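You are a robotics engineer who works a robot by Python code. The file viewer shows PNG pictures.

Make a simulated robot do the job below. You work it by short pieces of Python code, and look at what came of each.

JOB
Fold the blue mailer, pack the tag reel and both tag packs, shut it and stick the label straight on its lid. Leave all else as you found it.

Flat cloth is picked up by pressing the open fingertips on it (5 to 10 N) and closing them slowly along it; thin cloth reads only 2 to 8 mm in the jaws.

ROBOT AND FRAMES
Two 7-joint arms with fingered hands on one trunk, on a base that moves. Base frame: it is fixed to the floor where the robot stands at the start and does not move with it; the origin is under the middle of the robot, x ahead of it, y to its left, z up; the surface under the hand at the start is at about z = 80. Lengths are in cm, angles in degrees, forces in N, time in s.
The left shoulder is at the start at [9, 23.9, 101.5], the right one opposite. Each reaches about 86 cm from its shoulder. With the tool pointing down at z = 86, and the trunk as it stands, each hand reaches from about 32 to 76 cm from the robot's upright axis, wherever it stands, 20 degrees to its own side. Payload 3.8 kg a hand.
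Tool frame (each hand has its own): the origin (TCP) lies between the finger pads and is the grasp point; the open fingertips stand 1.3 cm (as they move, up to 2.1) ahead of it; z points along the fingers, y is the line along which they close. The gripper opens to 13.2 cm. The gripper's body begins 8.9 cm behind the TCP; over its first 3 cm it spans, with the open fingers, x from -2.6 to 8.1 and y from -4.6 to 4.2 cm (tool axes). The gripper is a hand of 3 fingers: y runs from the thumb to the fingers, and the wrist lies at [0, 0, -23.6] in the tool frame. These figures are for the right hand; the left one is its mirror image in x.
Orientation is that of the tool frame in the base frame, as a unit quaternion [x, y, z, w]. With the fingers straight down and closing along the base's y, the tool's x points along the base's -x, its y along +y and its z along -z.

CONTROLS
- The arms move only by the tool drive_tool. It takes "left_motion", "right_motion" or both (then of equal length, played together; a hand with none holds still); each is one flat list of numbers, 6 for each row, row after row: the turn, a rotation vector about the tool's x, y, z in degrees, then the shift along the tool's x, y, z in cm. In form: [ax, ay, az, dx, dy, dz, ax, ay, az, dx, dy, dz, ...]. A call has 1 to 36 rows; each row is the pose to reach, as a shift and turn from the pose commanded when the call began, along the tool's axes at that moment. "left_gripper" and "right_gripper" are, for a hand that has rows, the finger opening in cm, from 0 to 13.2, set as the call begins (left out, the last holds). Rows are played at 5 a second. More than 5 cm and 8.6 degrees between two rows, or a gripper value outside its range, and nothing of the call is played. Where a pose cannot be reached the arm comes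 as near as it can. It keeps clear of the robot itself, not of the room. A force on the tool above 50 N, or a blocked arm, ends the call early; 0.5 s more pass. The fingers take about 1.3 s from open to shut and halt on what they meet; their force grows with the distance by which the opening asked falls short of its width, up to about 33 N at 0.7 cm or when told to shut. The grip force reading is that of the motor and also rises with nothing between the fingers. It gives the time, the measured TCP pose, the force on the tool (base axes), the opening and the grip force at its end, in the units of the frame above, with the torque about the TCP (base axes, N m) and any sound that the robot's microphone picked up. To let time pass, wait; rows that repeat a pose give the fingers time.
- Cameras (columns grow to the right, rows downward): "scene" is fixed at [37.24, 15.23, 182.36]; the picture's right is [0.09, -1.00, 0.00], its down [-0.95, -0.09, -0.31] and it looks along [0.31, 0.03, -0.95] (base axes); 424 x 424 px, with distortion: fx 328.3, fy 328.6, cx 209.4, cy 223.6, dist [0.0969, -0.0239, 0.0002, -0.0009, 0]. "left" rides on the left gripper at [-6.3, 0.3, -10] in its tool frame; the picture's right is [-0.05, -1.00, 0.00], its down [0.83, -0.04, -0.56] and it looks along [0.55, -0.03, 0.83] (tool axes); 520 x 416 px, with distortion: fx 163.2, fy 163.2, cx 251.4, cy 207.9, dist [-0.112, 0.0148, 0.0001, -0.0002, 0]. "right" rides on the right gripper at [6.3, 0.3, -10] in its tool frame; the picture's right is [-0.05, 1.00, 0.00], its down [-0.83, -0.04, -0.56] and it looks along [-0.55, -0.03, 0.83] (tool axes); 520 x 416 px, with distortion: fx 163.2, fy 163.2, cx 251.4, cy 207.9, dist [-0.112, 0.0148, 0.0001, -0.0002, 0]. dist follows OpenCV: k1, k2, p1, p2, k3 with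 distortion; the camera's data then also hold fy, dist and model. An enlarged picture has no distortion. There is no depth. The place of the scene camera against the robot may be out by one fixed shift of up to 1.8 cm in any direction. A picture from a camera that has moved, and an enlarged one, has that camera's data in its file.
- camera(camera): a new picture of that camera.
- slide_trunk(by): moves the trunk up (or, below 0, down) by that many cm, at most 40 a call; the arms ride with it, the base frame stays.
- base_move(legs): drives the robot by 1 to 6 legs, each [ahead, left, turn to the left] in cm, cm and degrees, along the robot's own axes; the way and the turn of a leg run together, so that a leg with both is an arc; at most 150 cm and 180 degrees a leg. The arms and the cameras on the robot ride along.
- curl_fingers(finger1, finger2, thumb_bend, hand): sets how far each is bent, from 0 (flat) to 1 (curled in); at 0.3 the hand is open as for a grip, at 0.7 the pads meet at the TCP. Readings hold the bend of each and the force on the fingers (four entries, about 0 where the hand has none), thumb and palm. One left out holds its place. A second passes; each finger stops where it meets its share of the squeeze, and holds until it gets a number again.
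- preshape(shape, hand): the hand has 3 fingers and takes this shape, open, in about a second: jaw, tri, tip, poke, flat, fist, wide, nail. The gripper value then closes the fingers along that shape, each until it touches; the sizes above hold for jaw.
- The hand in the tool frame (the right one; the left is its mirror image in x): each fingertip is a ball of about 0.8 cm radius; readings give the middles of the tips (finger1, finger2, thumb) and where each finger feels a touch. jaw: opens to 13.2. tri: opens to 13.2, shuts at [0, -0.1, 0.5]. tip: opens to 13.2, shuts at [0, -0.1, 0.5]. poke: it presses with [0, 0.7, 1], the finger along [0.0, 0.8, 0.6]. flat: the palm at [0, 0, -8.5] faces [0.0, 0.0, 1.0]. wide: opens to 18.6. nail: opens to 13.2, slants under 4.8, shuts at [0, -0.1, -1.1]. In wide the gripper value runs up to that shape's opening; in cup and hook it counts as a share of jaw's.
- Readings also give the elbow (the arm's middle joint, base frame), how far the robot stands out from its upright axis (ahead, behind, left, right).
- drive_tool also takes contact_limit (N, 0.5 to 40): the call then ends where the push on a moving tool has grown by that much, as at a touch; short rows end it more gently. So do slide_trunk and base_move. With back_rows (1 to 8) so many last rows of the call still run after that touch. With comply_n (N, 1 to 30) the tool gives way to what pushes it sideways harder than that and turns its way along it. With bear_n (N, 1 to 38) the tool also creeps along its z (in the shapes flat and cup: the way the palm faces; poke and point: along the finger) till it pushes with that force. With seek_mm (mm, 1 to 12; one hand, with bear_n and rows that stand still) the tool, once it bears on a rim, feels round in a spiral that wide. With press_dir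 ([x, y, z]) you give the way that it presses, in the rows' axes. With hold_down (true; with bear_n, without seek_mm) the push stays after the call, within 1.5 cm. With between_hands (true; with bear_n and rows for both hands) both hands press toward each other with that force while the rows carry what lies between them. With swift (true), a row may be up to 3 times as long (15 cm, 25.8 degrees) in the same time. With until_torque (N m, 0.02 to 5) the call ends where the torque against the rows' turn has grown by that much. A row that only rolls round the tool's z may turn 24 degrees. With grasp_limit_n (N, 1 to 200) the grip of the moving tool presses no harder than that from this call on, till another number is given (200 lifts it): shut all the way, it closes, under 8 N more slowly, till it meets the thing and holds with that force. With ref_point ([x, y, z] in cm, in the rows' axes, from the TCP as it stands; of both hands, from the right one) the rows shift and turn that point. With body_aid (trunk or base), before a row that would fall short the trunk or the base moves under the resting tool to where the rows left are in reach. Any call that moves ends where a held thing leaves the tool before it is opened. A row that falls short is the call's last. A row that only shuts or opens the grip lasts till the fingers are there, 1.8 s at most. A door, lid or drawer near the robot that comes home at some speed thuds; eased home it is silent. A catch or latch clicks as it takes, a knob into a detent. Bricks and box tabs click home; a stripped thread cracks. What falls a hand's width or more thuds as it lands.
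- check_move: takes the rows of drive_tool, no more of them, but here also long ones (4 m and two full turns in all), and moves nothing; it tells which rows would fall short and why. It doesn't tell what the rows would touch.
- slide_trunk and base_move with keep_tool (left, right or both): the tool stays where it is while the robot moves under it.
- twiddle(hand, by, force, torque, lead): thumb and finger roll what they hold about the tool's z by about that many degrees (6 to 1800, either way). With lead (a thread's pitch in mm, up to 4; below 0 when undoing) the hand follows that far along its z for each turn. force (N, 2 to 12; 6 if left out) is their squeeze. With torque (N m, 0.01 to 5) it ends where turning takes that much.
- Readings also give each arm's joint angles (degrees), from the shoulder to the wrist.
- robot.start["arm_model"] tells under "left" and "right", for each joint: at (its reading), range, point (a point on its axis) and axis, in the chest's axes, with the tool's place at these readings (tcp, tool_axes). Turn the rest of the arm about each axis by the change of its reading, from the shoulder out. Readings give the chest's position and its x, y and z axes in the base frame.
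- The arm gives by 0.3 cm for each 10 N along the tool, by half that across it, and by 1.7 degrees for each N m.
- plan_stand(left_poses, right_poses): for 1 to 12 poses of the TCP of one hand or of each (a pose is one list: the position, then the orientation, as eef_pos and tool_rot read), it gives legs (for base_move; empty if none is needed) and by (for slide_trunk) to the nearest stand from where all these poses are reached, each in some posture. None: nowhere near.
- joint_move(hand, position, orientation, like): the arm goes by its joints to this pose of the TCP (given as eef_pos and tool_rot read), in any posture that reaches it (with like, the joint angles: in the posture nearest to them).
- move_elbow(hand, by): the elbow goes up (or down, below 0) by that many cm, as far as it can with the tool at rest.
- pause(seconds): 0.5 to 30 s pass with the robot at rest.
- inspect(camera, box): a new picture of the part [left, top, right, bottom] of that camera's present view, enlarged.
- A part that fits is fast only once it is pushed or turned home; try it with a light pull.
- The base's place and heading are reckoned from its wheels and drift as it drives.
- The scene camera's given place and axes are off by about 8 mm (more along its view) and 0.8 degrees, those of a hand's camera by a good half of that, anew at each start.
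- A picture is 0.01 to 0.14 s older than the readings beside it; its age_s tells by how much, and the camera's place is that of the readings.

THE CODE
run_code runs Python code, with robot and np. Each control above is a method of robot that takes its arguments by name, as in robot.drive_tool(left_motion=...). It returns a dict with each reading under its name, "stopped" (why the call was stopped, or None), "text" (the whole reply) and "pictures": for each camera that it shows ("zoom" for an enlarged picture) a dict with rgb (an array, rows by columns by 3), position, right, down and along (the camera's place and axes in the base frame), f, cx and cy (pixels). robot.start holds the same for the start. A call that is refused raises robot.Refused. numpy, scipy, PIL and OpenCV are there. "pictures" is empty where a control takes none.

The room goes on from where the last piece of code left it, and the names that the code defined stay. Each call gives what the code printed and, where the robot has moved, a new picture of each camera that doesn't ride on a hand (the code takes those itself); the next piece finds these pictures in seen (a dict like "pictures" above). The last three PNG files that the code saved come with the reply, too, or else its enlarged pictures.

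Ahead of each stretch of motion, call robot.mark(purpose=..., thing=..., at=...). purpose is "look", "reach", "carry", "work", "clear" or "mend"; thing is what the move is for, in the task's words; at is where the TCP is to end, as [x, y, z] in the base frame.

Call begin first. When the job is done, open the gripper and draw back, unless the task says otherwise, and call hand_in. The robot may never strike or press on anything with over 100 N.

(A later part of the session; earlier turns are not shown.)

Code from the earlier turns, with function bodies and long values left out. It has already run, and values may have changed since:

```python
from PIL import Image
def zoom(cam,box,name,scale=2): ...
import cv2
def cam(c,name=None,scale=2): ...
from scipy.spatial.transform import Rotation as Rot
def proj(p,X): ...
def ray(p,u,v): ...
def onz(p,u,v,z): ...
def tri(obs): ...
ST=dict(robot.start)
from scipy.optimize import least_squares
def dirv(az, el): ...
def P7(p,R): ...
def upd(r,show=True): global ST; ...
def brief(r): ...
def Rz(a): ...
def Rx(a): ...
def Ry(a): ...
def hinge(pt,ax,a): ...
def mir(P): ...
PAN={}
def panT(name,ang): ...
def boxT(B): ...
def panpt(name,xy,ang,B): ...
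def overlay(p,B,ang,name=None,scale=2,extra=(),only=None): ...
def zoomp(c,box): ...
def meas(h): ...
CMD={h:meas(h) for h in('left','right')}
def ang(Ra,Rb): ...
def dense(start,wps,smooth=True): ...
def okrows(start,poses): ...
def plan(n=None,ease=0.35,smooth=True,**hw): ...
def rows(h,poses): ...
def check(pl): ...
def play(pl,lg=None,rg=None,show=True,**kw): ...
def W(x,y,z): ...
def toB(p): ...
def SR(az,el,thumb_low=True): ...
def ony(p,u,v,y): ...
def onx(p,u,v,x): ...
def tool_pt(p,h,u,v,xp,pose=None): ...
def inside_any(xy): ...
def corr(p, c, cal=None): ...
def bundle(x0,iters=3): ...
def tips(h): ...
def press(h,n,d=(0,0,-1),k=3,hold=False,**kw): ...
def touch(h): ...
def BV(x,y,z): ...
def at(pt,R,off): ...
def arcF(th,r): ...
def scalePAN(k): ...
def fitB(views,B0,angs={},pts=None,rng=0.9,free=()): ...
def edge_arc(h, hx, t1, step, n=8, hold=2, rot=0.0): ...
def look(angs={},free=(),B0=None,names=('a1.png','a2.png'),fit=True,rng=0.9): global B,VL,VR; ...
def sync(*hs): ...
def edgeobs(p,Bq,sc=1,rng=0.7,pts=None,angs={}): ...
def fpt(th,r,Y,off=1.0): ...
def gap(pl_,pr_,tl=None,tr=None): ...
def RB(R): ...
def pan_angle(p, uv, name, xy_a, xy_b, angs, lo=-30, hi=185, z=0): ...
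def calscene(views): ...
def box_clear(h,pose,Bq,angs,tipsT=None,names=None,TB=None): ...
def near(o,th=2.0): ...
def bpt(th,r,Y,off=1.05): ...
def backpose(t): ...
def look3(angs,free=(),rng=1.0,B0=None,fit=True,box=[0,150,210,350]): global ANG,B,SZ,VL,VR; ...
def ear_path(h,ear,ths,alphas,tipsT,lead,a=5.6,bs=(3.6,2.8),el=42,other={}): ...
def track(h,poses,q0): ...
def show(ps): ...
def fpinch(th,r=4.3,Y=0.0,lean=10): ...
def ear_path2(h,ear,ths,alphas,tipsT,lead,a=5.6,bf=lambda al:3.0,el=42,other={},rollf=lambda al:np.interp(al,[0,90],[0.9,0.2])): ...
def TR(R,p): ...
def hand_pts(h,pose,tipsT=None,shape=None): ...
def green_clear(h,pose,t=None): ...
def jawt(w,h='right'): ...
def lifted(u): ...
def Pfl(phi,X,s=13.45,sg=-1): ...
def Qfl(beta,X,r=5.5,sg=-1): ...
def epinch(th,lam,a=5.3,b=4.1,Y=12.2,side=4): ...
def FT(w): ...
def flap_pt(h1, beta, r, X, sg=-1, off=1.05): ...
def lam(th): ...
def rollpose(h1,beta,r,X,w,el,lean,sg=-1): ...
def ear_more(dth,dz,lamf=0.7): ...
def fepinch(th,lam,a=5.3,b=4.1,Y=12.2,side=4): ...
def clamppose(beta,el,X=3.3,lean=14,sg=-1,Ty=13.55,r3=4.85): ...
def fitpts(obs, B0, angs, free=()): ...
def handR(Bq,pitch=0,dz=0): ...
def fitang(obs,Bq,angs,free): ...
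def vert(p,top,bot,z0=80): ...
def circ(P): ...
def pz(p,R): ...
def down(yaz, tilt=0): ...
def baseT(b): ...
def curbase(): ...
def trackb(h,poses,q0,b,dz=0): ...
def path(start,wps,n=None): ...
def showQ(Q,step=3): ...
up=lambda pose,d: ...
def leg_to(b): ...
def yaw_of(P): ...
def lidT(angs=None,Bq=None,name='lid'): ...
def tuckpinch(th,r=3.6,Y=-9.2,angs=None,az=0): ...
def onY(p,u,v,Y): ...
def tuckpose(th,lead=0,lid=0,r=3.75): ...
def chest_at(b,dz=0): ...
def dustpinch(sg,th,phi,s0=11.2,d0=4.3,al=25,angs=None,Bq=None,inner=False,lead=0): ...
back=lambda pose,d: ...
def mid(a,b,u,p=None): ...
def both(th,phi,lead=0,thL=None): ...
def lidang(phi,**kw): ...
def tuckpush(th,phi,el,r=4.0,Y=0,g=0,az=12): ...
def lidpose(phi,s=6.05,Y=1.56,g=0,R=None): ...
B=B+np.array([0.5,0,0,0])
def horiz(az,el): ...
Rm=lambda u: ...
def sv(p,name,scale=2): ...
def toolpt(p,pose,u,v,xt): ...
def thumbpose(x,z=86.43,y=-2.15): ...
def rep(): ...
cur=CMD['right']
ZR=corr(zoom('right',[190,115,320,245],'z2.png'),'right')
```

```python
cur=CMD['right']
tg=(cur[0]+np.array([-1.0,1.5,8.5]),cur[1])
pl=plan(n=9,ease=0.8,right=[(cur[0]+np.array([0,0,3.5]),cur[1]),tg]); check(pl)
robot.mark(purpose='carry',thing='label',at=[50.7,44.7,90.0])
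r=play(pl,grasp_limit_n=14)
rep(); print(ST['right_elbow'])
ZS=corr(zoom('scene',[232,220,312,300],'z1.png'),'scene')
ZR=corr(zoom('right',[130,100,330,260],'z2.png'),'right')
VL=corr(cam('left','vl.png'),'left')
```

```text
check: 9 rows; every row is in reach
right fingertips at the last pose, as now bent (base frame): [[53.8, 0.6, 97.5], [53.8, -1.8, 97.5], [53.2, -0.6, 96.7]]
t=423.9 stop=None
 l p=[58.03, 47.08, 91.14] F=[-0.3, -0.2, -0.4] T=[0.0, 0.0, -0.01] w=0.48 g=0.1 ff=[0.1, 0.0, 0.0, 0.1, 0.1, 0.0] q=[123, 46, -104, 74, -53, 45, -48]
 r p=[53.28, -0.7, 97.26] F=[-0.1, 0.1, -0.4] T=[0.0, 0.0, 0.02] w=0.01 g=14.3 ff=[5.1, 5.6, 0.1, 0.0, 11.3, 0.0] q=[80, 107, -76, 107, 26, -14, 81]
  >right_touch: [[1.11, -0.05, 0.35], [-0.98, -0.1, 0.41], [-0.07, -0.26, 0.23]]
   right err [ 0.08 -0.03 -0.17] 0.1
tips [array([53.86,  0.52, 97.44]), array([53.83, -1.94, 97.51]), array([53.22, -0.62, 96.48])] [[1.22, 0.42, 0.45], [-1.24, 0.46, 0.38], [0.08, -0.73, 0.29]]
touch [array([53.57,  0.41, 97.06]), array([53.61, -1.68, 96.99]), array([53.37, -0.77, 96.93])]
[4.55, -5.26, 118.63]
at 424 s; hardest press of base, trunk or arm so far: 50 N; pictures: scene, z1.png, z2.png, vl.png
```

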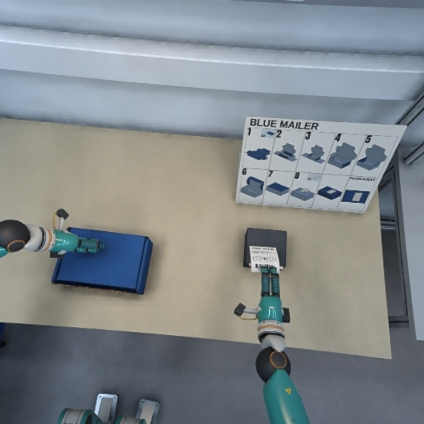

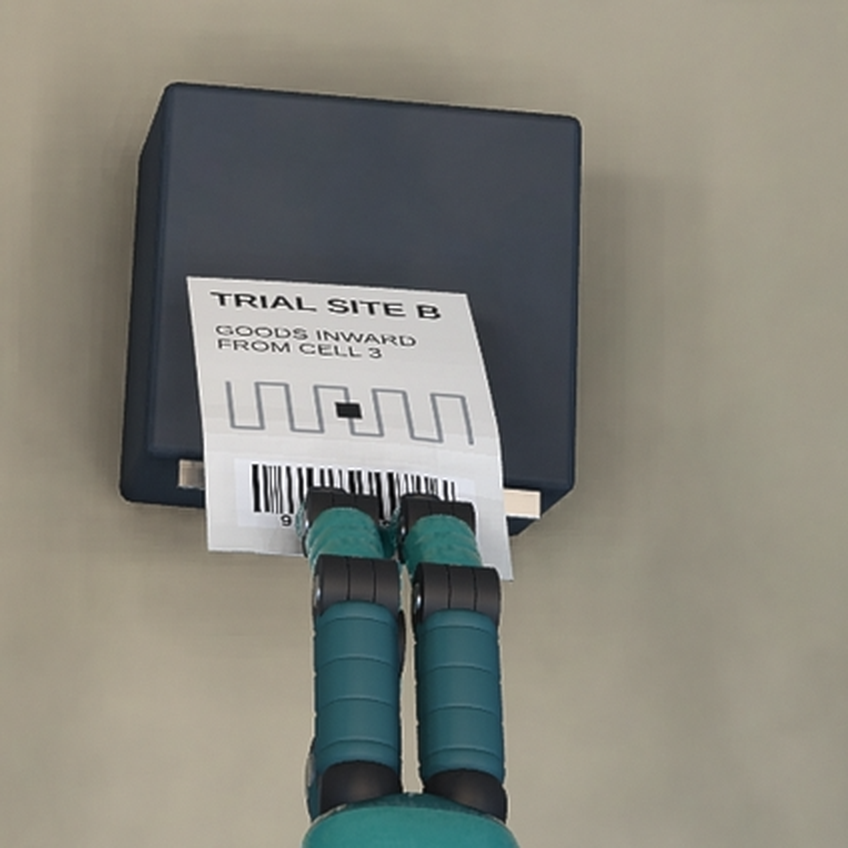

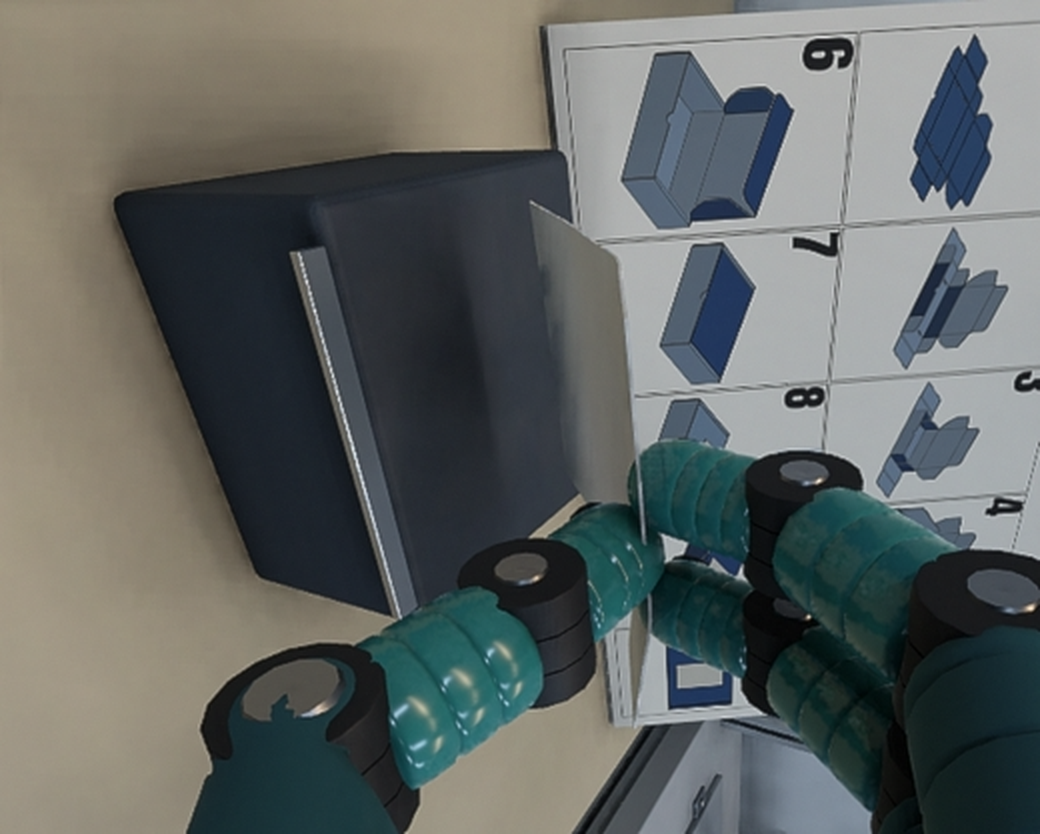

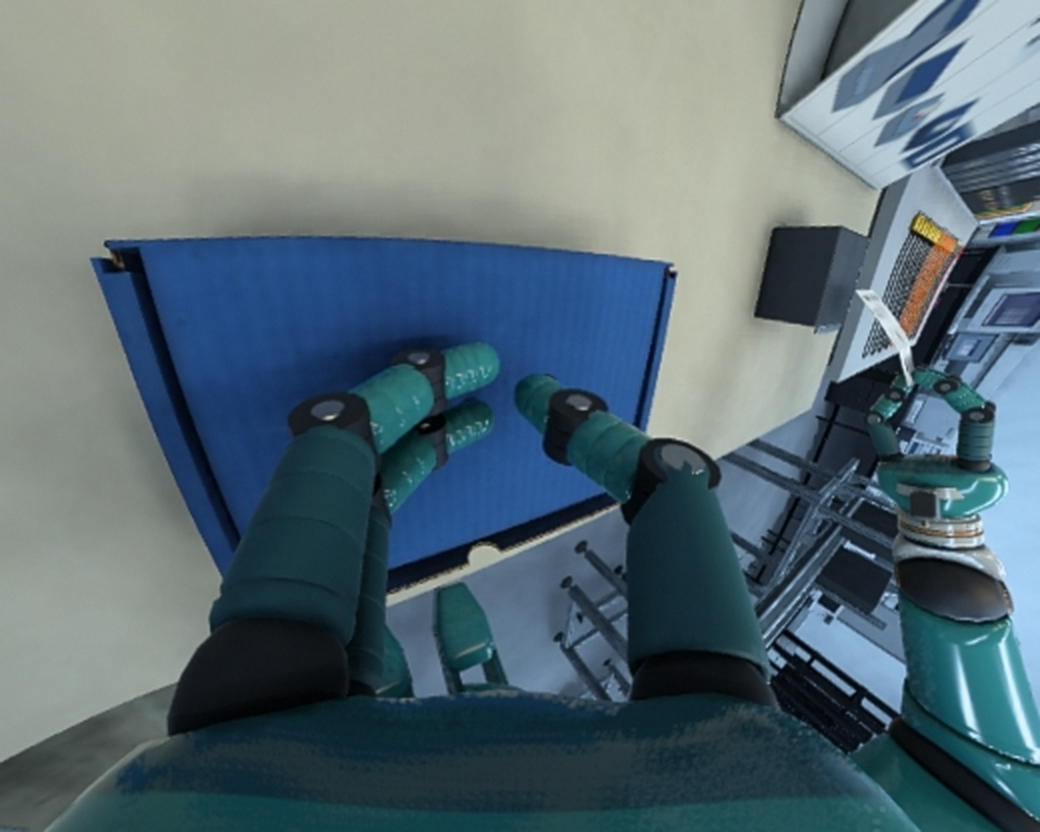

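```python
ZL=corr(zoom('left',[415,130,485,205],'z1.png'),'left')
SZ=corr(zoom('scene',[40,205,165,310],'z2.png'),'scene')
print({k:np.round(v,1) for k,v in lidang(0,tuck=88).items()}); print(B)
for k in ['lid','front','back']: print(k,PAN[k])
```

```text
{'front': np.float64(86.5), 'back': np.float64(86.5), 'beL': np.int64(90), 'feL': np.int64(90), 'beR': np.int64(90), 'feR': np.int64(91), 'outR': np.int64(90), 'rollR': np.int64(90), 'inR': np.int64(90), 'outL': np.int64(90), 'rollL': np.int64(90), 'inL': np.int64(90), 'lid': np.float64(93.5), 'tuck': np.int64(88), 'dustL': np.int64(88), 'dustR': np.int64(88)}
[55.15 46.36 80.25 -3.8 ]
lid ('back', (np.float64(15.4114), np.float64(0.0), np.float64(0.0)), (0, -1, 0), [(15.4114, -11.194600000000001), (15.4114, 11.194600000000001), (30.8228, 11.194600000000001), (30.8228, -11.194600000000001)])
front ('base', (np.float64(-7.881399999999999), np.float64(0.0), np.float64(0.0)), (0, 1, 0), [(-7.881399999999999, -12.048), (-7.881399999999999, 12.048), (-15.311, 12.048), (-15.311, -12.048)])
back ('base', (np.float64(7.881399999999999), np.float64(0.0), np.float64(0.0)), (0, -1, 0), [(7.881399999999999, -12.048), (7.881399999999999, 12.048), (15.4114, 12.048), (15.4114, -12.048)])
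at 424 s; hardest press of base, trunk or arm so far: 50 N; pictures: z1.png, z2.png
```

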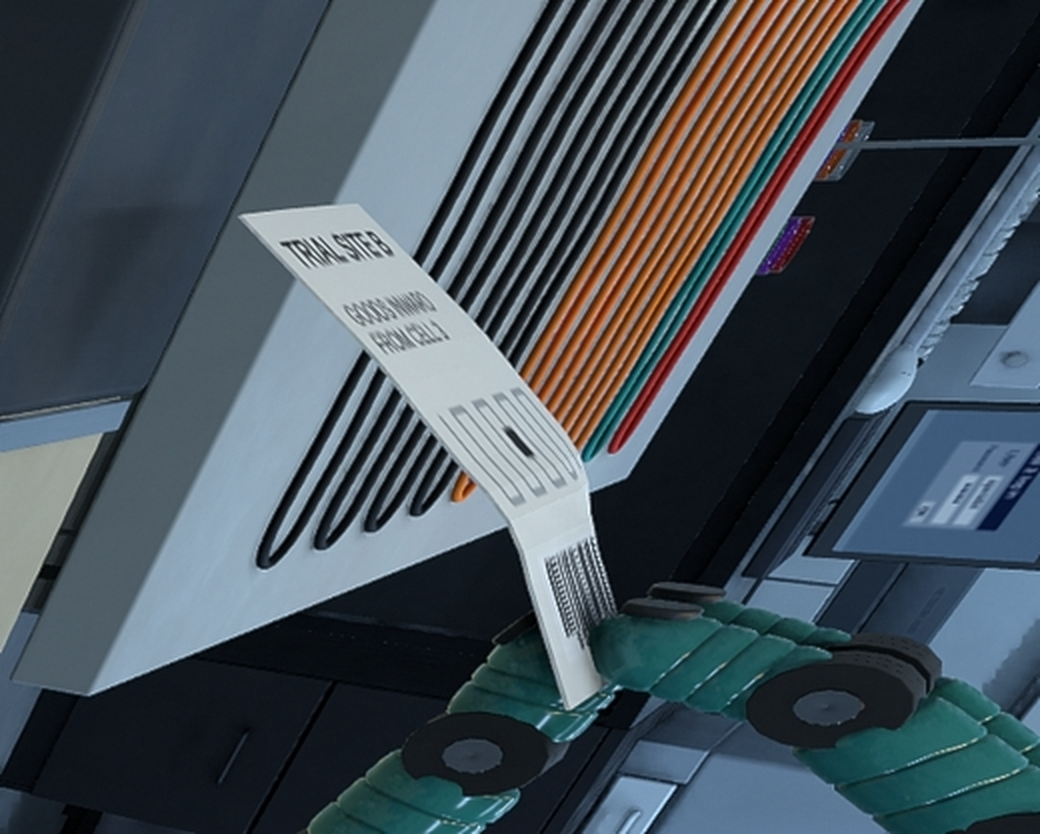

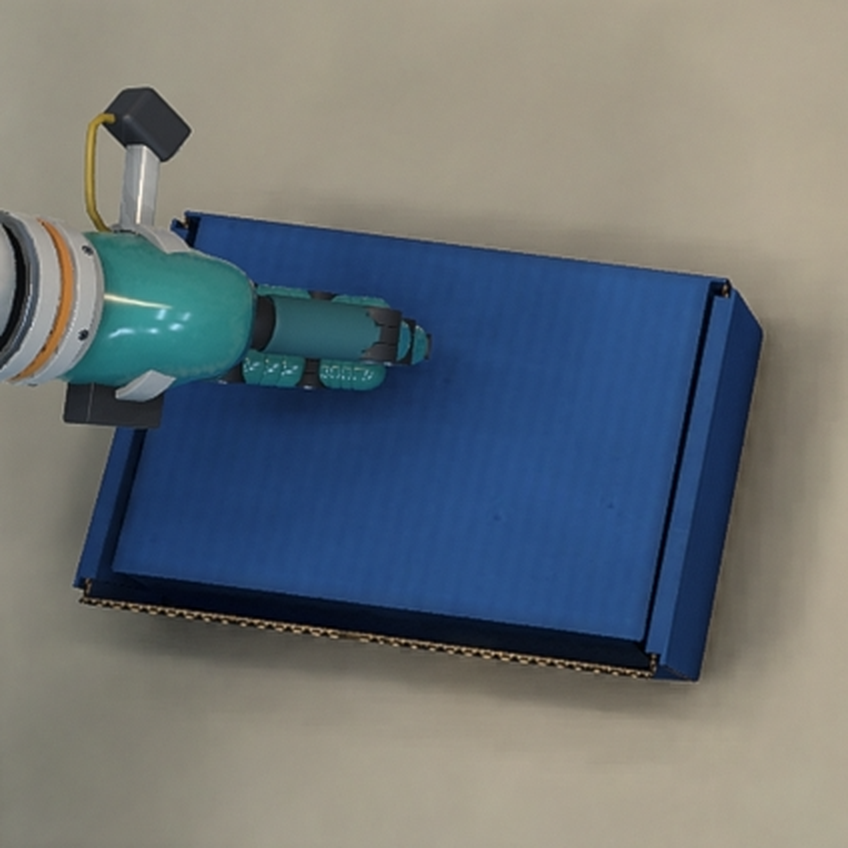

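```python
LW,LL=7.62,11.43
def labpts(x,seg=LL/3):
    # x: near-edge centre (3), yaw, roll, pitch1..3 (down positive)
    R0=Rz(x[3])@Rx(x[4]); c=np.array(x[:3]); out=[]
    for i in range(4):
        out.append((c+R0@[0,LW/2,0],c-R0@[0,LW/2,0]))
        if i<3: c=c+R0@np.array([np.cos(np.radians(x[5+i])),0,-np.sin(np.radians(x[5+i]))])*seg
    return np.array(out)
oS=[(0,0,208,550),(0,1,513,579),(3,0,186,276),(3,1,468,294)]
oL=[(0,0,567,709),(0,1,606,688),(1,0,511,524),(1,1,586,480),(3,0,239,215),(3,1,359,205)]
oR=[(3,0,529,200),(1,0,619,262),(0,1,635,727)]
def rres(p,X,u,v,off):
    d=ray(p,u/2,v/2); d/=np.linalg.norm(d); e=X-p['position']-off; return e-d*(e@d)
def f(x):
    P=labpts(x); res=[]
    for p,o,off in [(ZS,oS,np.array([-0.2,-0.41,-0.16])+x[8:11]),(ZL,oL,x[11:14]),(ZR,oR,x[14:17])]:
        for i,j,u,v in o: res+=list(rres(p,P[i,j],u,v,off))
    return np.r_[res,0.3*x[8:11],0.02*x[11:14],0.3*x[14:17],0.01*(x[7]-x[6]-5)]
s=least_squares(f,np.r_[53,-0.5,97.3,1,0,27,45,50,np.zeros(9)]); xl=s.x; print(xl.round(2),np.abs(s.fun).max())
P=labpts(xl); print(P.round(2)); pR,RR=meas('right'); print('tool frame',((P-pR)@RR).round(2).tolist())
print('hand yaw',np.degrees(np.arctan2(RR[1,2],RR[0,2])),'x axis',RR[:,0])
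C=[(186,211),(713,277),(642,641),(113,571)]
Lc=np.array([onz(SZ,u/2,v/2,z) for (u,v),z in zip(C,[87.9,87.9,87.3,87.3])]); print(Lc)
print('lid yaw front',np.degrees(np.arctan2(-(Lc[3,0]-Lc[2,0]),Lc[3,1]-Lc[2,1])),'right',np.degrees(np.arctan2(Lc[1,1]-Lc[2,1],Lc[1,0]-Lc[2,0])),'back',np.degrees(np.arctan2(-(Lc[0,0]-Lc[1,0]),Lc[0,1]-Lc[1,1])))
print([toB(p) for p in Lc])
```

```text
[53.07 -0.48 96.96 -0.46  0.85 25.94 36.87 51.61  0.08 -0.06  0.09  0.06
 -1.1  -0.33 -0.08  0.06 -0.08] 0.5027323737395353
[[[53.1   3.33 97.02]
  [53.04 -4.28 96.91]]

 [[56.53  3.33 95.35]
  [56.47 -4.29 95.24]]

 [[59.58  3.34 93.07]
  [59.52 -4.28 92.96]]

 [[61.94  3.37 90.08]
  [61.88 -4.25 89.97]]]
tool frame [[[4.03, -0.29, -0.04], [-3.58, -0.43, -0.07]], [[4.02, -0.29, 3.77], [-3.6, -0.43, 3.74]], [[4.02, -1.02, 7.51], [-3.6, -1.16, 7.48]], [[4.04, -2.68, 10.94], [-3.58, -2.82, 10.91]]]
hand yaw 0.17194490169827661 x axis [-0.  1. -0.]
[[63.76 57.97 87.9 ]
 [62.8  34.72 87.9 ]
 [47.27 35.51 87.3 ]
 [48.2  57.91 87.3 ]]
lid yaw front -2.394366663861711 right -2.914419019348964 back -2.3609629433755934
[array([ 7.82, 12.15,  7.65]), array([  8.41, -11.11,   7.65]), array([ -7.15, -11.35,   7.05]), array([-7.7 , 11.06,  7.05])]
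at 424 s; hardest press of base, trunk or arm so far: 50 N; pictures: none, as the robot has not moved
```

```python
def labpts(x,s1=LL/3):
    R0=Rz(x[3])@Rx(x[4]); c=np.array(x[:3]); out=[]; segs=[s1,(LL-s1)/2,(LL-s1)/2]
    for i in range(4):
        out.append((c+R0@[0,LW/2,0],c-R0@[0,LW/2,0]))
        if i<3: c=c+R0@np.array([np.cos(np.radians(x[5+i])),0,-np.sin(np.radians(x[5+i]))])*segs[i]
    return np.array(out)
def f(x):
    P=labpts(x,x[17]); res=[]
    for p,o,off in [(ZS,oS,np.array([-0.2,-0.41,-0.16])+x[8:11]),(ZL,oL,x[11:14]),(ZR,oR,x[14:17])]:
        for i,j,u,v in o: res+=list(rres(p,P[i,j],u,v,off))
    return np.r_[res,0.3*x[8:11],0.02*x[11:14],0.3*x[14:17],0.003*(x[7]-x[6]-5)]
s=least_squares(f,np.r_[53,-0.5,97.3,1,0,27,45,50,np.zeros(9),3.5]); xl=s.x; print(xl.round(2)); print(np.linalg.norm(s.fun[:39].reshape(-1,3),axis=1).round(2))
P=labpts(xl,xl[17]); print('tool frame',((P-pR)@RR).round(2).tolist())
im=np.array(Image.fromarray(ZS['rgb']).resize((848,848),Image.LANCZOS))
for X in P.reshape(-1,3):
    uv=proj(ZS,X-(np.array([-0.2,-0.41,-0.16])+xl[8:11]))[0]*2; cv2.circle(im,tuple(uv.astype(int)),4,(255,0,0),1)
Image.fromarray(im).save('a1.png')
ZR2=corr(zoom('right',[225,130,285,200],'a2.png'),'right')
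```

```text
[53.08 -0.48 96.97 -0.4   0.92 26.05 33.64 55.24  0.08 -0.07  0.07  0.05
 -1.57 -0.39 -0.08  0.07 -0.07  3.97]
[0.07 0.03 0.16 0.1  0.37 0.45 0.07 0.1  0.06 0.2  0.13 0.12 0.07]
tool frame [[[4.03, -0.28, -0.05], [-3.59, -0.42, -0.06]], [[4.02, -0.29, 3.92], [-3.6, -0.44, 3.9]], [[4.02, -0.8, 7.62], [-3.6, -0.94, 7.6]], [[4.05, -2.63, 10.87], [-3.57, -2.78, 10.85]]]
at 424 s; hardest press of base, trunk or arm so far: 50 N; pictures: a1.png, a2.png
```

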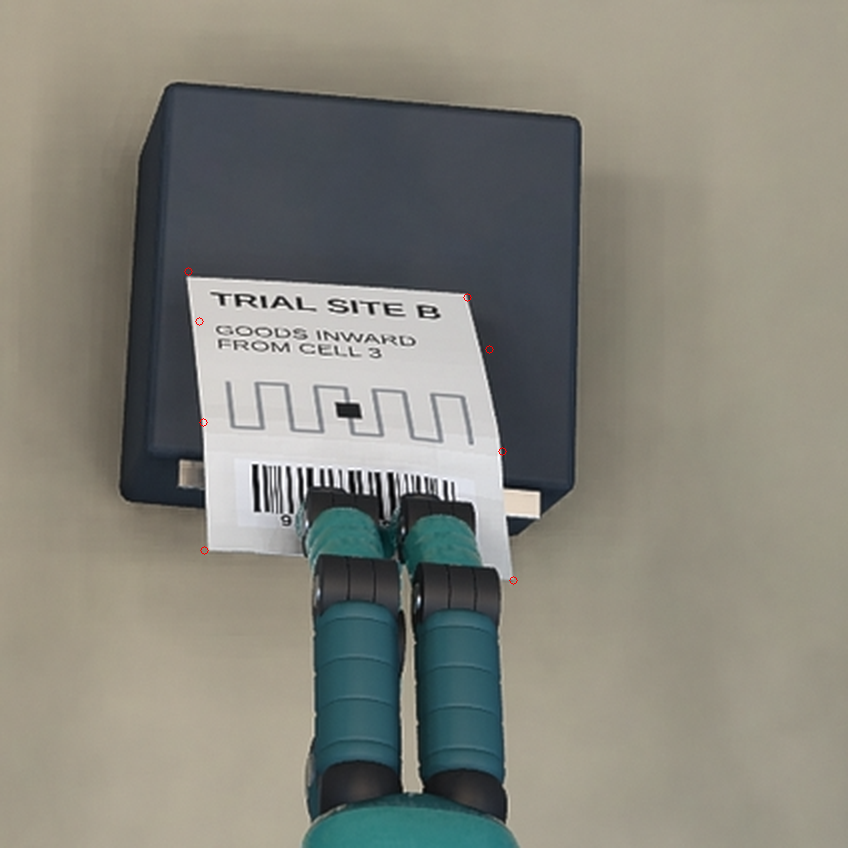

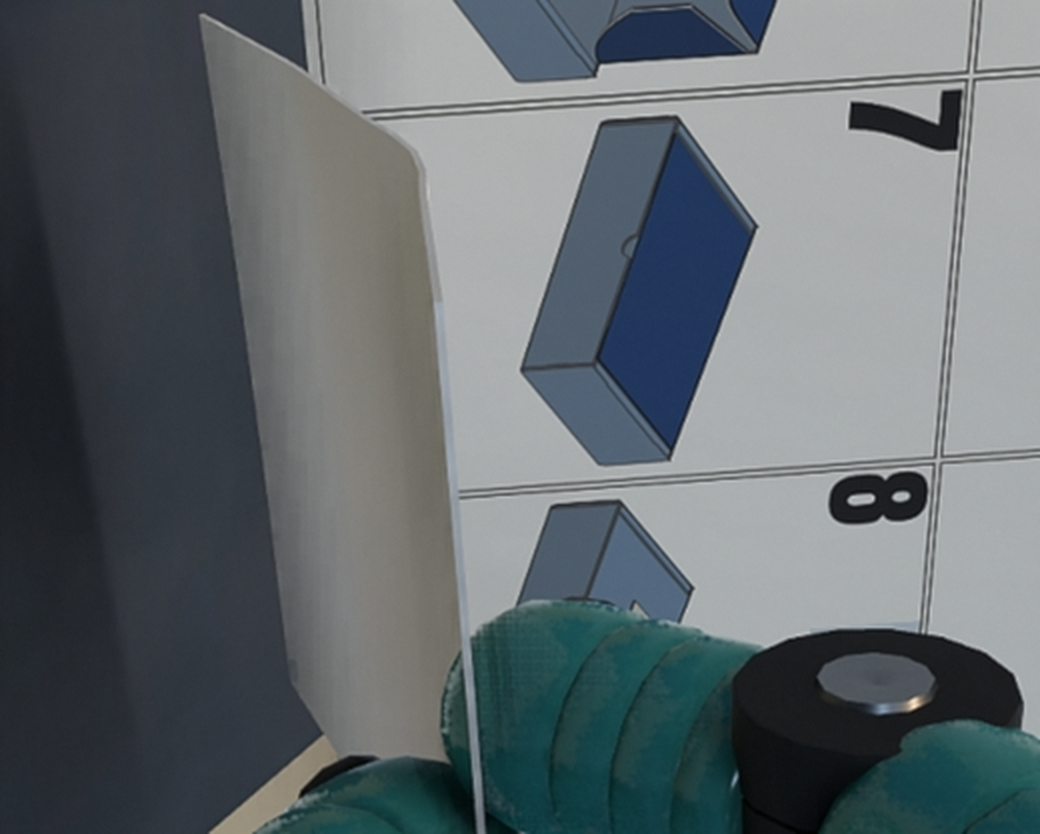

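```python
from scipy.optimize import minimize
Ls=LL/3
def chain(el,h,lidslope=2.3):
    # near edge at height h over the lid (at the far edge's place); returns angles and x of the hinges
    k=1.34/np.radians(20)
    def geo(a):
        A=np.radians([el,a[0],a[1]]); return np.cumsum(Ls*np.cos(A)),h-np.cumsum(Ls*np.sin(A))
    def E(a):
        x,z=geo(a); return 0.5*k*(np.radians(a[0]-el)**2+np.radians(a[1]-a[0])**2)+((z[0]+z[1])/2+(z[1]+z[2])/2)/Ls
    def con(a):
        x,z=geo(a); return z[1:]+(x[2]-x[1:])*np.tan(np.radians(lidslope))
    s=minimize(E,[el,el*0.5],constraints={'type':'ineq','fun':con},method='SLSQP',options={'ftol':1e-10}); return s.x,geo(s.x)
for el,h in [(26,8),(26,7),(26,6.5),(27,6),(29,5.5),(31,5),(33,4.5),(35,4),(37,3.5),(39,3),(41,2.6),(42,2.35)]:
    a,(x,z)=chain(el,h); print(el,h,a.round(1),x.round(2),z.round(2))
NE=np.array([0.22,-0.3,-0.05])   # near-edge centre in the tool frame
yawL=-2.6; ex=dirv(yawL,0); ey=np.array([-ex[1],ex[0],0])
LC=np.array([55.48,46.36,0])-1.96*ey+np.array([-0.25,-0.1,0]); FE=LC+ex*LL/2; FE[2]=87.83; print(LC,FE)
def labpose(el,h,d=None):
    if d is None: d=chain(el+1,h)[1][0][2]
    return at(FE-ex*d+np.array([0,0,h]),horiz(yawL+0.5,el),NE)
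hov=labpose(25,8.3); cur=CMD['right']
wr=[mid(cur,hov,0.4,p=np.array([53.0,17,98.0])),mid(cur,hov,0.85,p=np.array([52.6,37,97.7])),hov]
sync('left'); curL=CMD['left']; waitL=lidpose(-2.5,s=6.0,Y=7.5,g=2.2)
pl=plan(ease=0.8,n=18,right=wr,left=[mid(curL,waitL,0.6,p=waitL[0]+np.array([0,-1.5,0])),waitL]); check(pl); print(len(pl['right']),hov[0],waitL[0],curL[0])
ends=[labpose(el,h) for el,h in [(28,5.5),(34,4),(41,2.35)]]
showQ(trackb('right',pl['right']+ends,ST['right_joint angles'],curbase()),2)
for e in ends: print(e[0],near(box_clear('right',e,B,lidang(0,tuck=88),jawt(0)),2.5),near(box_clear('right',e,B,lidang(0,tuck=88),jawt(1.5)),2.5))
```

```text
26 8 [46.2 50.9] [3.42 6.06 8.46] [6.33 3.58 0.62]
26 7 [42.9 45.9] [3.42 6.21 8.87] [ 5.33  2.73 -0.  ]
26 6.5 [39.  39.7] [3.42 6.39 9.32] [4.83 2.43 0.  ]
27 6 [35.1 33.1] [3.39 6.51 9.7 ] [ 4.27  2.08 -0.  ]
29 5.5 [31.3 26. ] [ 3.33  6.59 10.01] [ 3.65  1.67 -0.  ]
31 5 [27.8 19.3] [ 3.27  6.64 10.23] [ 3.04  1.26 -0.  ]
33 4.5 [24.4 12.9] [ 3.2   6.67 10.38] [ 2.42  0.85 -0.  ]
35 4 [21.1  6.7] [ 3.12  6.68 10.46] [1.81 0.44 0.  ]
37 3.5 [17.8  0.7] [ 3.04  6.67 10.48] [1.21 0.04 0.  ]
39 3 [11.4 -2.3] [ 2.96  6.7  10.5 ] [ 0.6  -0.15  0.  ]
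41 2.6 [ 3.8 -2.3] [ 2.88  6.68 10.48] [ 0.1  -0.15 -0.  ]
42 2.35 [-0.7 -2.3] [ 2.83  6.64 10.45] [-0.2  -0.15 -0.  ]
[55.14 44.3   0.  ] [60.85 44.04 87.83]
check: 18 rows; every row is in reach
left fingertips at the last pose, as now bent (base frame): [[60.1, 53.6, 91.1], [57.8, 53.7, 90.6], [58.8, 51.7, 92.0]]
right fingertips at the last pose, as now bent (base frame): [[53.2, 45.4, 96.3], [53.1, 43.0, 96.4], [52.6, 44.2, 95.4]]
18 [52.56 44.2  96.38] [58.84 53.01 91.75] [58.03 47.08 91.14]
0 [ 81 107 -76 108  26 -16  81] 0.01 [  5.  -5. 119.]
2 [ 81 106 -74 113  24 -22  84] 0.01 [  5.  -5. 118.]
4 [ 83 102 -73 120  23 -33  86] 0.01 [  7.  -5. 118.]
6 [ 86  96 -71 126  22 -47  87] 0.02 [ 10.  -4. 116.]
8 [ 89  85 -71 130  22 -62  89] 0.02 [ 16.  -2. 114.]
10 [ 93  73 -71 130  21 -75  91] 0.02 [ 21.   1. 112.]
12 [ 96  60 -73 128  20 -86  92] 0.01 [ 26.   6. 110.]
14 [ 98  51 -74 124  19 -92  94] 0.01 [ 29.  11. 109.]
16 [ 99  44 -75 120  18 -94  95] 0.0 [ 30.  14. 108.]
18 [ 97  42 -76 120  18 -96  96] 0.0 [ 30.  15. 107.]
20 [ 97  42 -72 116  32 -92  92] 0.01 [ 30.  15. 106.]
[51.03 44.27 93.57] {} {}
[50.6  44.29 92.05] {'front': (2.3, 29), 'lid': (2.1, 28), 'tuck': (2.3, 28)} {'front': (1.9, 29), 'lid': (1.6, 24), 'tuck': (1.9, 28)}
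[50.64 44.29 90.37] {'front': (1.1, 29), 'lid': (0.5, 24), 'tuck': (0.9, 28)} {'front': (0.7, 29), 'lid': (-0.0, 24), 'tuck': (0.6, 26)}
at 424 s; hardest press of base, trunk or arm so far: 50 N; pictures: scene
```

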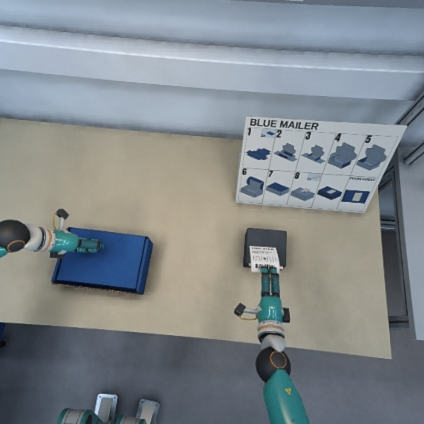

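```python
hov=labpose(25,8.5,d=8.75)
wr=[mid(cur,hov,0.4,p=np.array([53.0,17,98.0])),mid(cur,hov,0.85,p=np.array([52.5,37,97.8])),hov]
pl=plan(ease=0.85,n=18,right=wr,left=[mid(curL,waitL,0.6,p=waitL[0]+np.array([0,-1.5,0])),waitL])
robot.mark(purpose='carry',thing='label',at=[float(v) for v in labpose(39,3)[0]])
r=play(pl); rep(); print(ST['right_elbow'])
SZ=corr(zoom('scene',[55,215,160,305],'z1.png'),'scene')
VR=corr(cam('right','vr.png'),'right'); VL=corr(cam('left','vl.png'),'left')
```

```text
t=428.0 stop=None
 l p=[58.83, 53.06, 91.84] F=[-0.3, -0.2, -0.1] T=[-0.01, -0.04, -0.02] w=0.48 g=0.2 ff=[0.1, 0.0, 0.0, 0.0, 0.1, 0.1] q=[121, 53, -103, 75, -52, 48, -54]
 r p=[52.29, 44.23, 96.24] F=[1.3, 0.7, -0.5] T=[0.02, 0.02, 0.0] w=0.01 g=13.7 ff=[5.1, 5.5, 0.0, 0.0, 10.7, 0.0] q=[101, 43, -77, 119, 19, -95, 96]
  >right_touch: [[1.16, -0.12, 0.42], [-0.97, -0.05, 0.4], [0.01, -0.25, 0.28]]
   right err [ 0.02  0.02 -0.34] 0.4
   left err [-0.01  0.05  0.09] 0.3
tips [array([52.92, 45.43, 96.42]), array([52.79, 42.97, 96.5 ]), array([52.25, 44.31, 95.46])] [[1.22, 0.42, 0.45], [-1.24, 0.46, 0.38], [0.08, -0.73, 0.29]]
touch [array([52.66, 45.38, 95.95]), array([52.6 , 43.25, 96.03]), array([52.44, 44.23, 95.89])]
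[30.83, 15.17, 108.96]
at 428 s; hardest press of base, trunk or arm so far: 50 N; pictures: scene, z1.png, vr.png, vl.png
```

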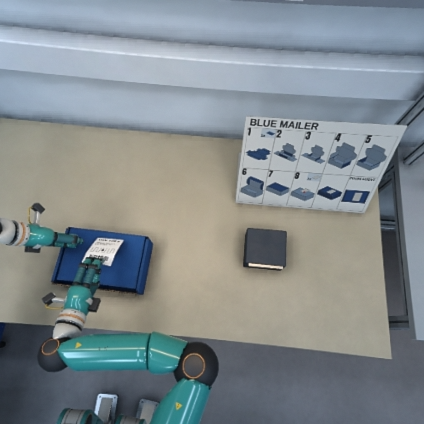

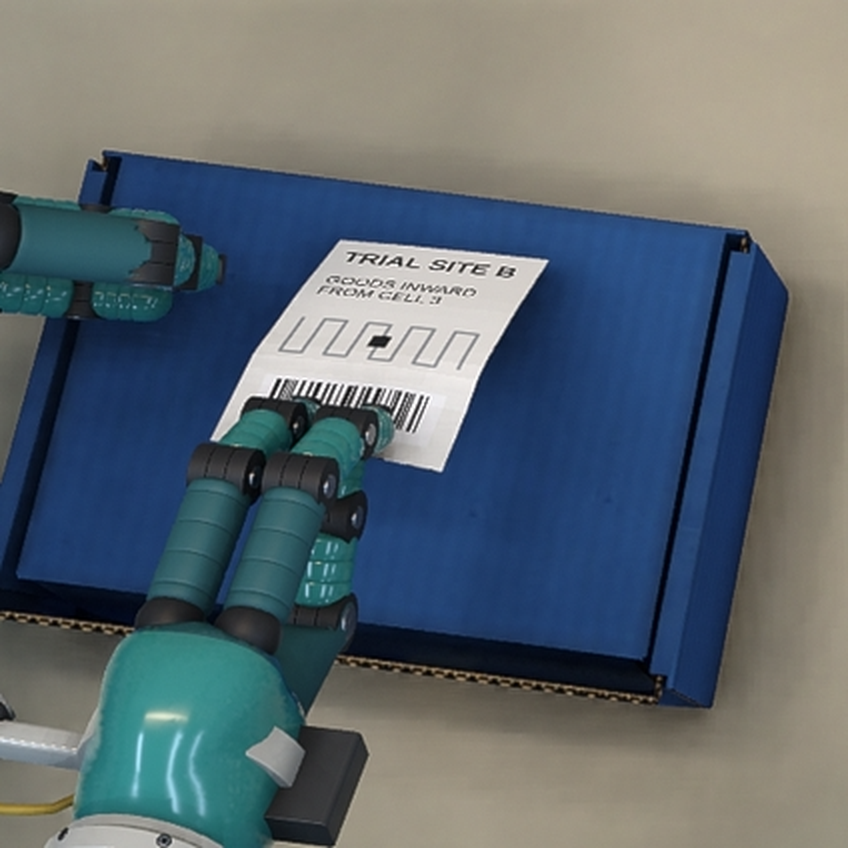

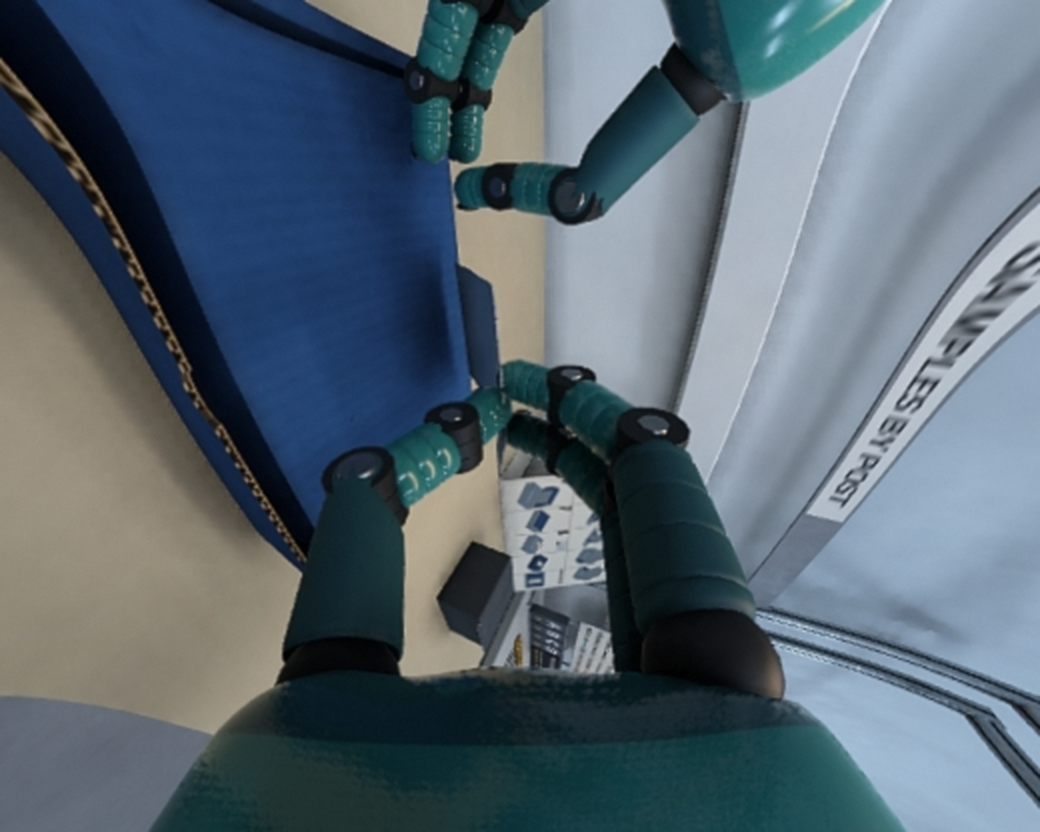

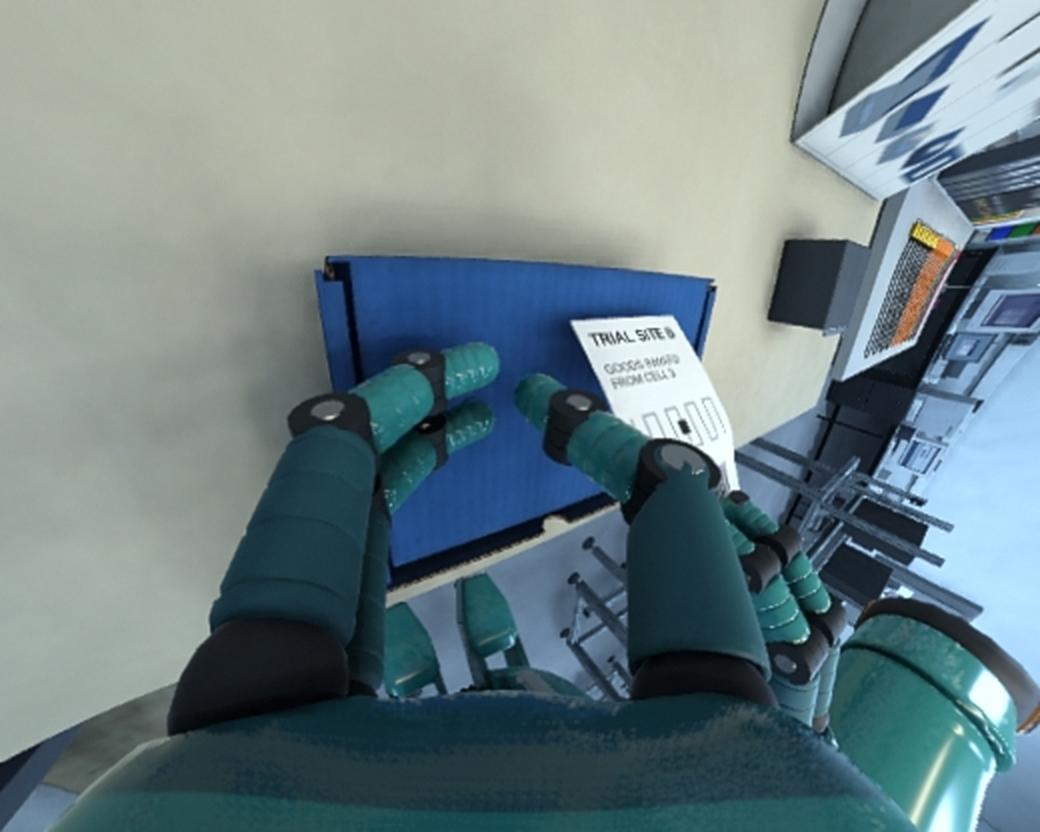

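```python
ZL=corr(zoom('left',[150,105,370,281],'z2.png'),'left')
ZS2=corr(zoom('scene',[78,236,128,278],'z3.png'),'scene')
ZR=corr(zoom('right',[205,115,285,195],'z1.png'),'right')
```

```text
at 428 s; hardest press of base, trunk or arm so far: 50 N; pictures: z2.png, z3.png, z1.png
```

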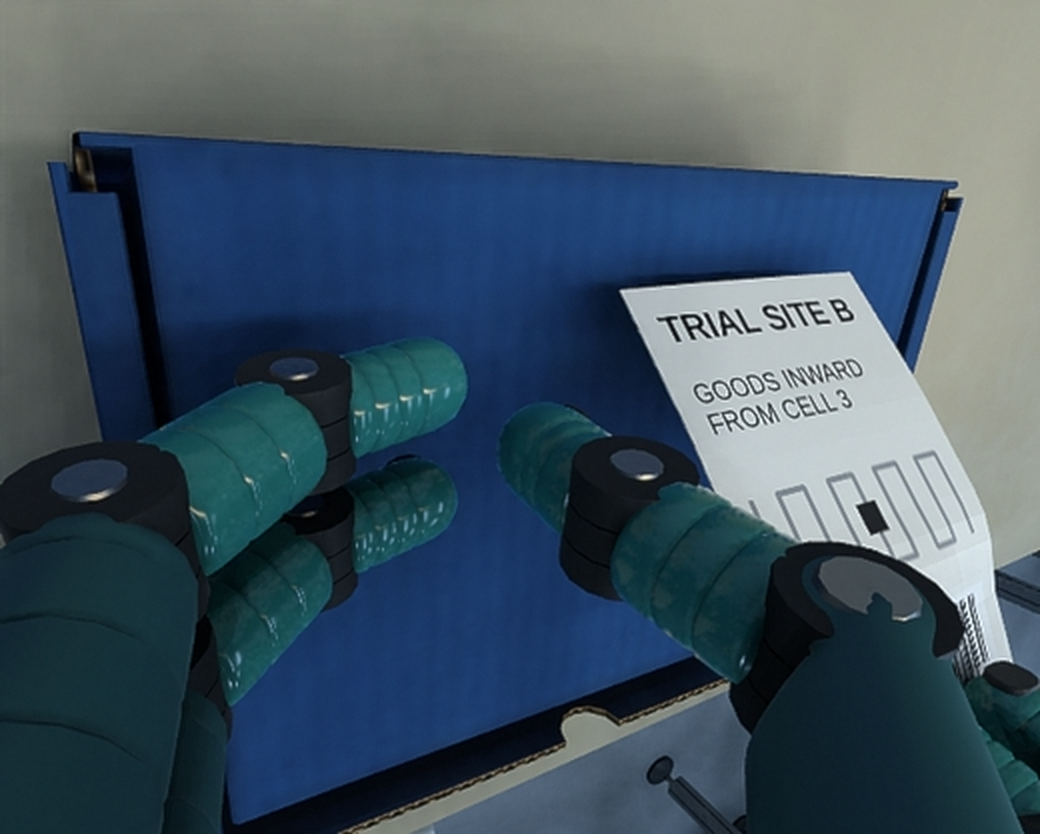

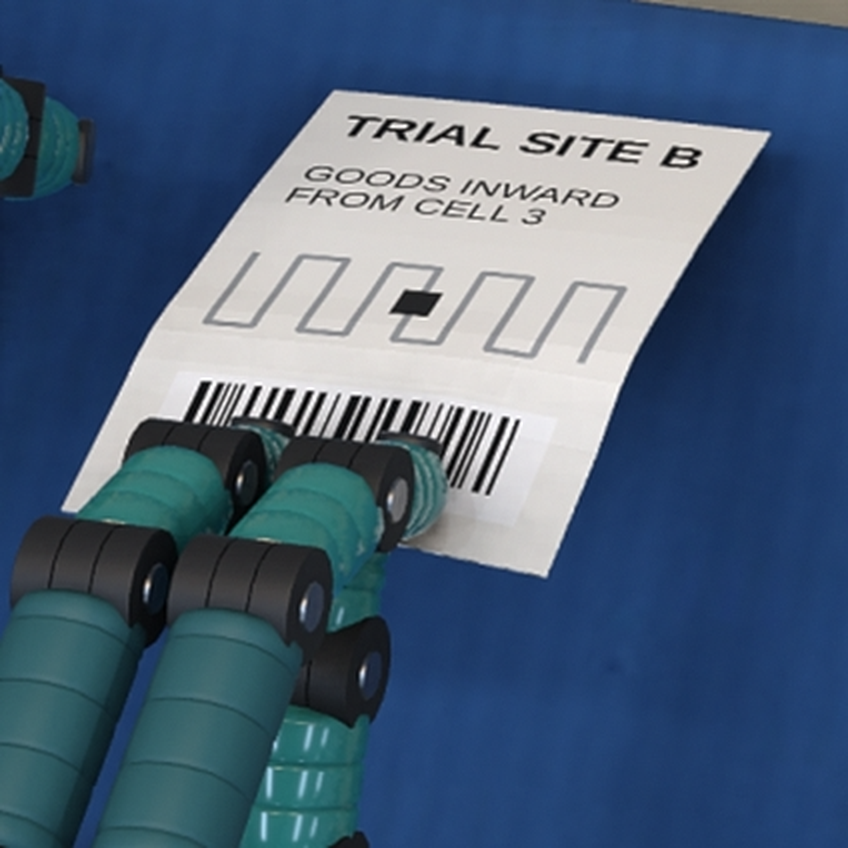

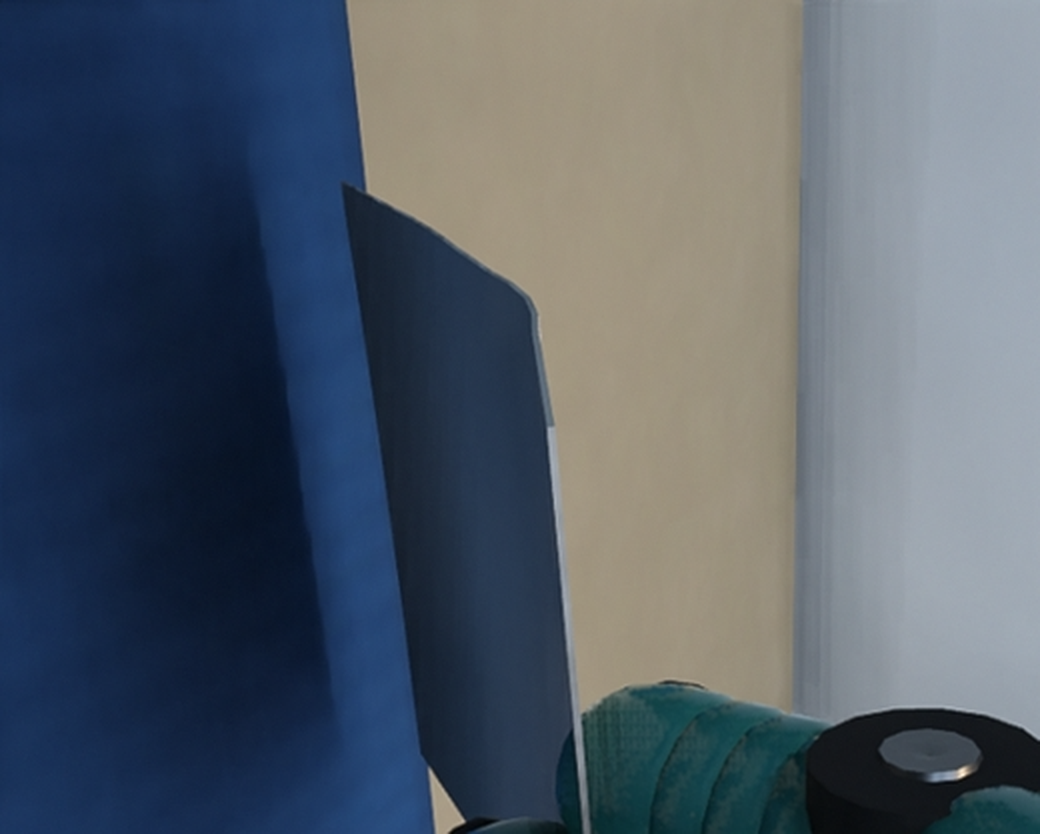

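```python
# lid frame from the scene
S=dict(bl=onz(SZ,104/2,151/2,87.9),br=onz(SZ,748/2,231/2,87.9),fl=onz(SZ,17/2,577/2,87.3),fr=onz(SZ,647/2,658/2,87.3)); print(S)
Lobs=dict(bl=(75,132),br=(958,182),fl=(233,825))
def adj(p,x):
    q=dict(p); Rr=Rot.from_rotvec(np.radians(x[3:])).as_matrix(); q['position']=p['position']+x[:3]
    for k in ('right','down','along'): q[k]=Rr@np.array(p[k])
    return q
s=least_squares(lambda x:np.r_[np.concatenate([rres(adj(ZL,x),S[k],*uv,0) for k,uv in Lobs.items()]),0.03*x[:3],0.03*x[3:]],np.zeros(6)); print(s.x,np.abs(s.fun).max()); ZLa=adj(ZL,s.x)
FL=tri([(ZS2,333/2,89/2),(ZLa,620/2,290/2)]); FR=tri([(ZS2,771/2,131/2),(ZLa,850/2,272/2)]); print(FL,FR,np.linalg.norm(FL[0]-FR[0]))
NLp=onz(ZS2,61/2,511/2,96.2); NRp=onz(ZS2,548/2,578/2,96.1); print(NLp,NRp,np.linalg.norm(NLp-NRp))
yw=lambda a,b:np.degrees(np.arctan2(-(a[0]-b[0]),a[1]-b[1]))
print('yaw lid back',yw(S['bl'],S['br']),'front',yw(S['fl'],S['fr']),'label far',yw(FL[0],FR[0]),'near',yw(NLp,NRp))
fm=(FL[0]+FR[0])/2; nm=(NLp+NRp)/2; print('axis yaw',np.degrees(np.arctan2(fm[1]-nm[1],fm[0]-nm[0])),fm,nm)
bm=(S['bl']+S['br'])/2; fmid=(S['fl']+S['fr'])/2; print('lid axis',np.degrees(np.arctan2(bm[1]-fmid[1],bm[0]-fmid[0])),bm,fmid)
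pR,RR=meas('right'); print('near edge by robot',pR+RR@NE)
```

```text
{'bl': array([63.73, 57.97, 87.9 ]), 'br': array([62.77, 34.03, 87.9 ]), 'fl': array([48.21, 57.94, 87.3 ]), 'fr': array([47.35, 35.46, 87.3 ])}
[-0.15  0.26  0.13 -0.07 -0.15  0.08] 0.03237199605737345
(array([60.82, 48.23, 89.25]), [0.022747486150424667, 0.02274748615042989]) (array([60.7 , 40.64, 89.38]), [0.028397961927023065, 0.02839796192704397]) 7.592363877793207
[52.15 48.55 96.2 ] [51.79 40.92 96.1 ] 7.637788083131429
yaw lid back -2.302593597621574 front -2.191041655426334 label far -0.9117309853968596 near -2.7114490452514035
axis yaw -1.9882706639746965 [60.76 44.43 89.32] [51.97 44.74 96.15]
lid axis -2.5714726621924004 [63.25 46.   87.9 ] [47.78 46.7  87.3 ]
near edge by robot [52.13 44.45 95.99]
at 428 s; hardest press of base, trunk or arm so far: 50 N; pictures: none, as the robot has not moved
```

```python
FE=np.array([61.28,43.88,87.78]); yawL=-2.6
sync('right')
way=[labpose(25,7.6,8.8),labpose(25,6.9,8.85),labpose(25.5,6.5,9.25),labpose(26.5,6,9.65),labpose(28,5.5,9.98),labpose(30,5,10.2),labpose(32,4.4,10.38)]
pl=plan(n=10,ease=0.4,right=way); 
r=play(pl); rep()
SZ=corr(zoom('scene',[55,215,160,305],'z1.png'),'scene')
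ZL=corr(zoom('left',[150,105,370,281],'z2.png'),'left')
ZR=corr(zoom('right',[170,70,330,230],'z3.png'),'right')
```

```text
t=430.5 stop=None
 l p=[58.83, 53.05, 91.84] F=[0.5, -0.3, 0.3] T=[0.0, -0.01, 0.0] w=0.48 g=0.1 ff=[0.0, 0.0, 0.0, 0.1, 0.0, 0.1] q=[122, 54, -103, 75, -52, 48, -54]
 r p=[51.15, 44.27, 92.48] F=[0.1, -0.8, 0.3] T=[0.02, 0.02, -0.03] w=0.01 g=14.2 ff=[5.0, 5.8, 0.1, 0.0, 10.6, 0.0] q=[99, 43, -77, 119, 24, -93, 97]
  >right_touch: [[1.08, -0.11, 0.39], [-1.01, -0.12, 0.38], [0.03, -0.1, 0.34]]
   right err [0.05 0.15 0.07] 0.1
tips [array([51.83, 45.46, 92.66]), array([51.67, 43.01, 92.67]), array([51.01, 44.36, 91.71])] [[1.21, 0.49, 0.45], [-1.24, 0.46, 0.38], [0.08, -0.73, 0.29]]
touch [array([51.46, 45.34, 92.18]), array([51.37, 43.25, 92.17]), array([51.39, 44.29, 92.21])]
at 430 s; hardest press of base, trunk or arm so far: 50 N; pictures: scene, z1.png, z2.png, z3.png
```

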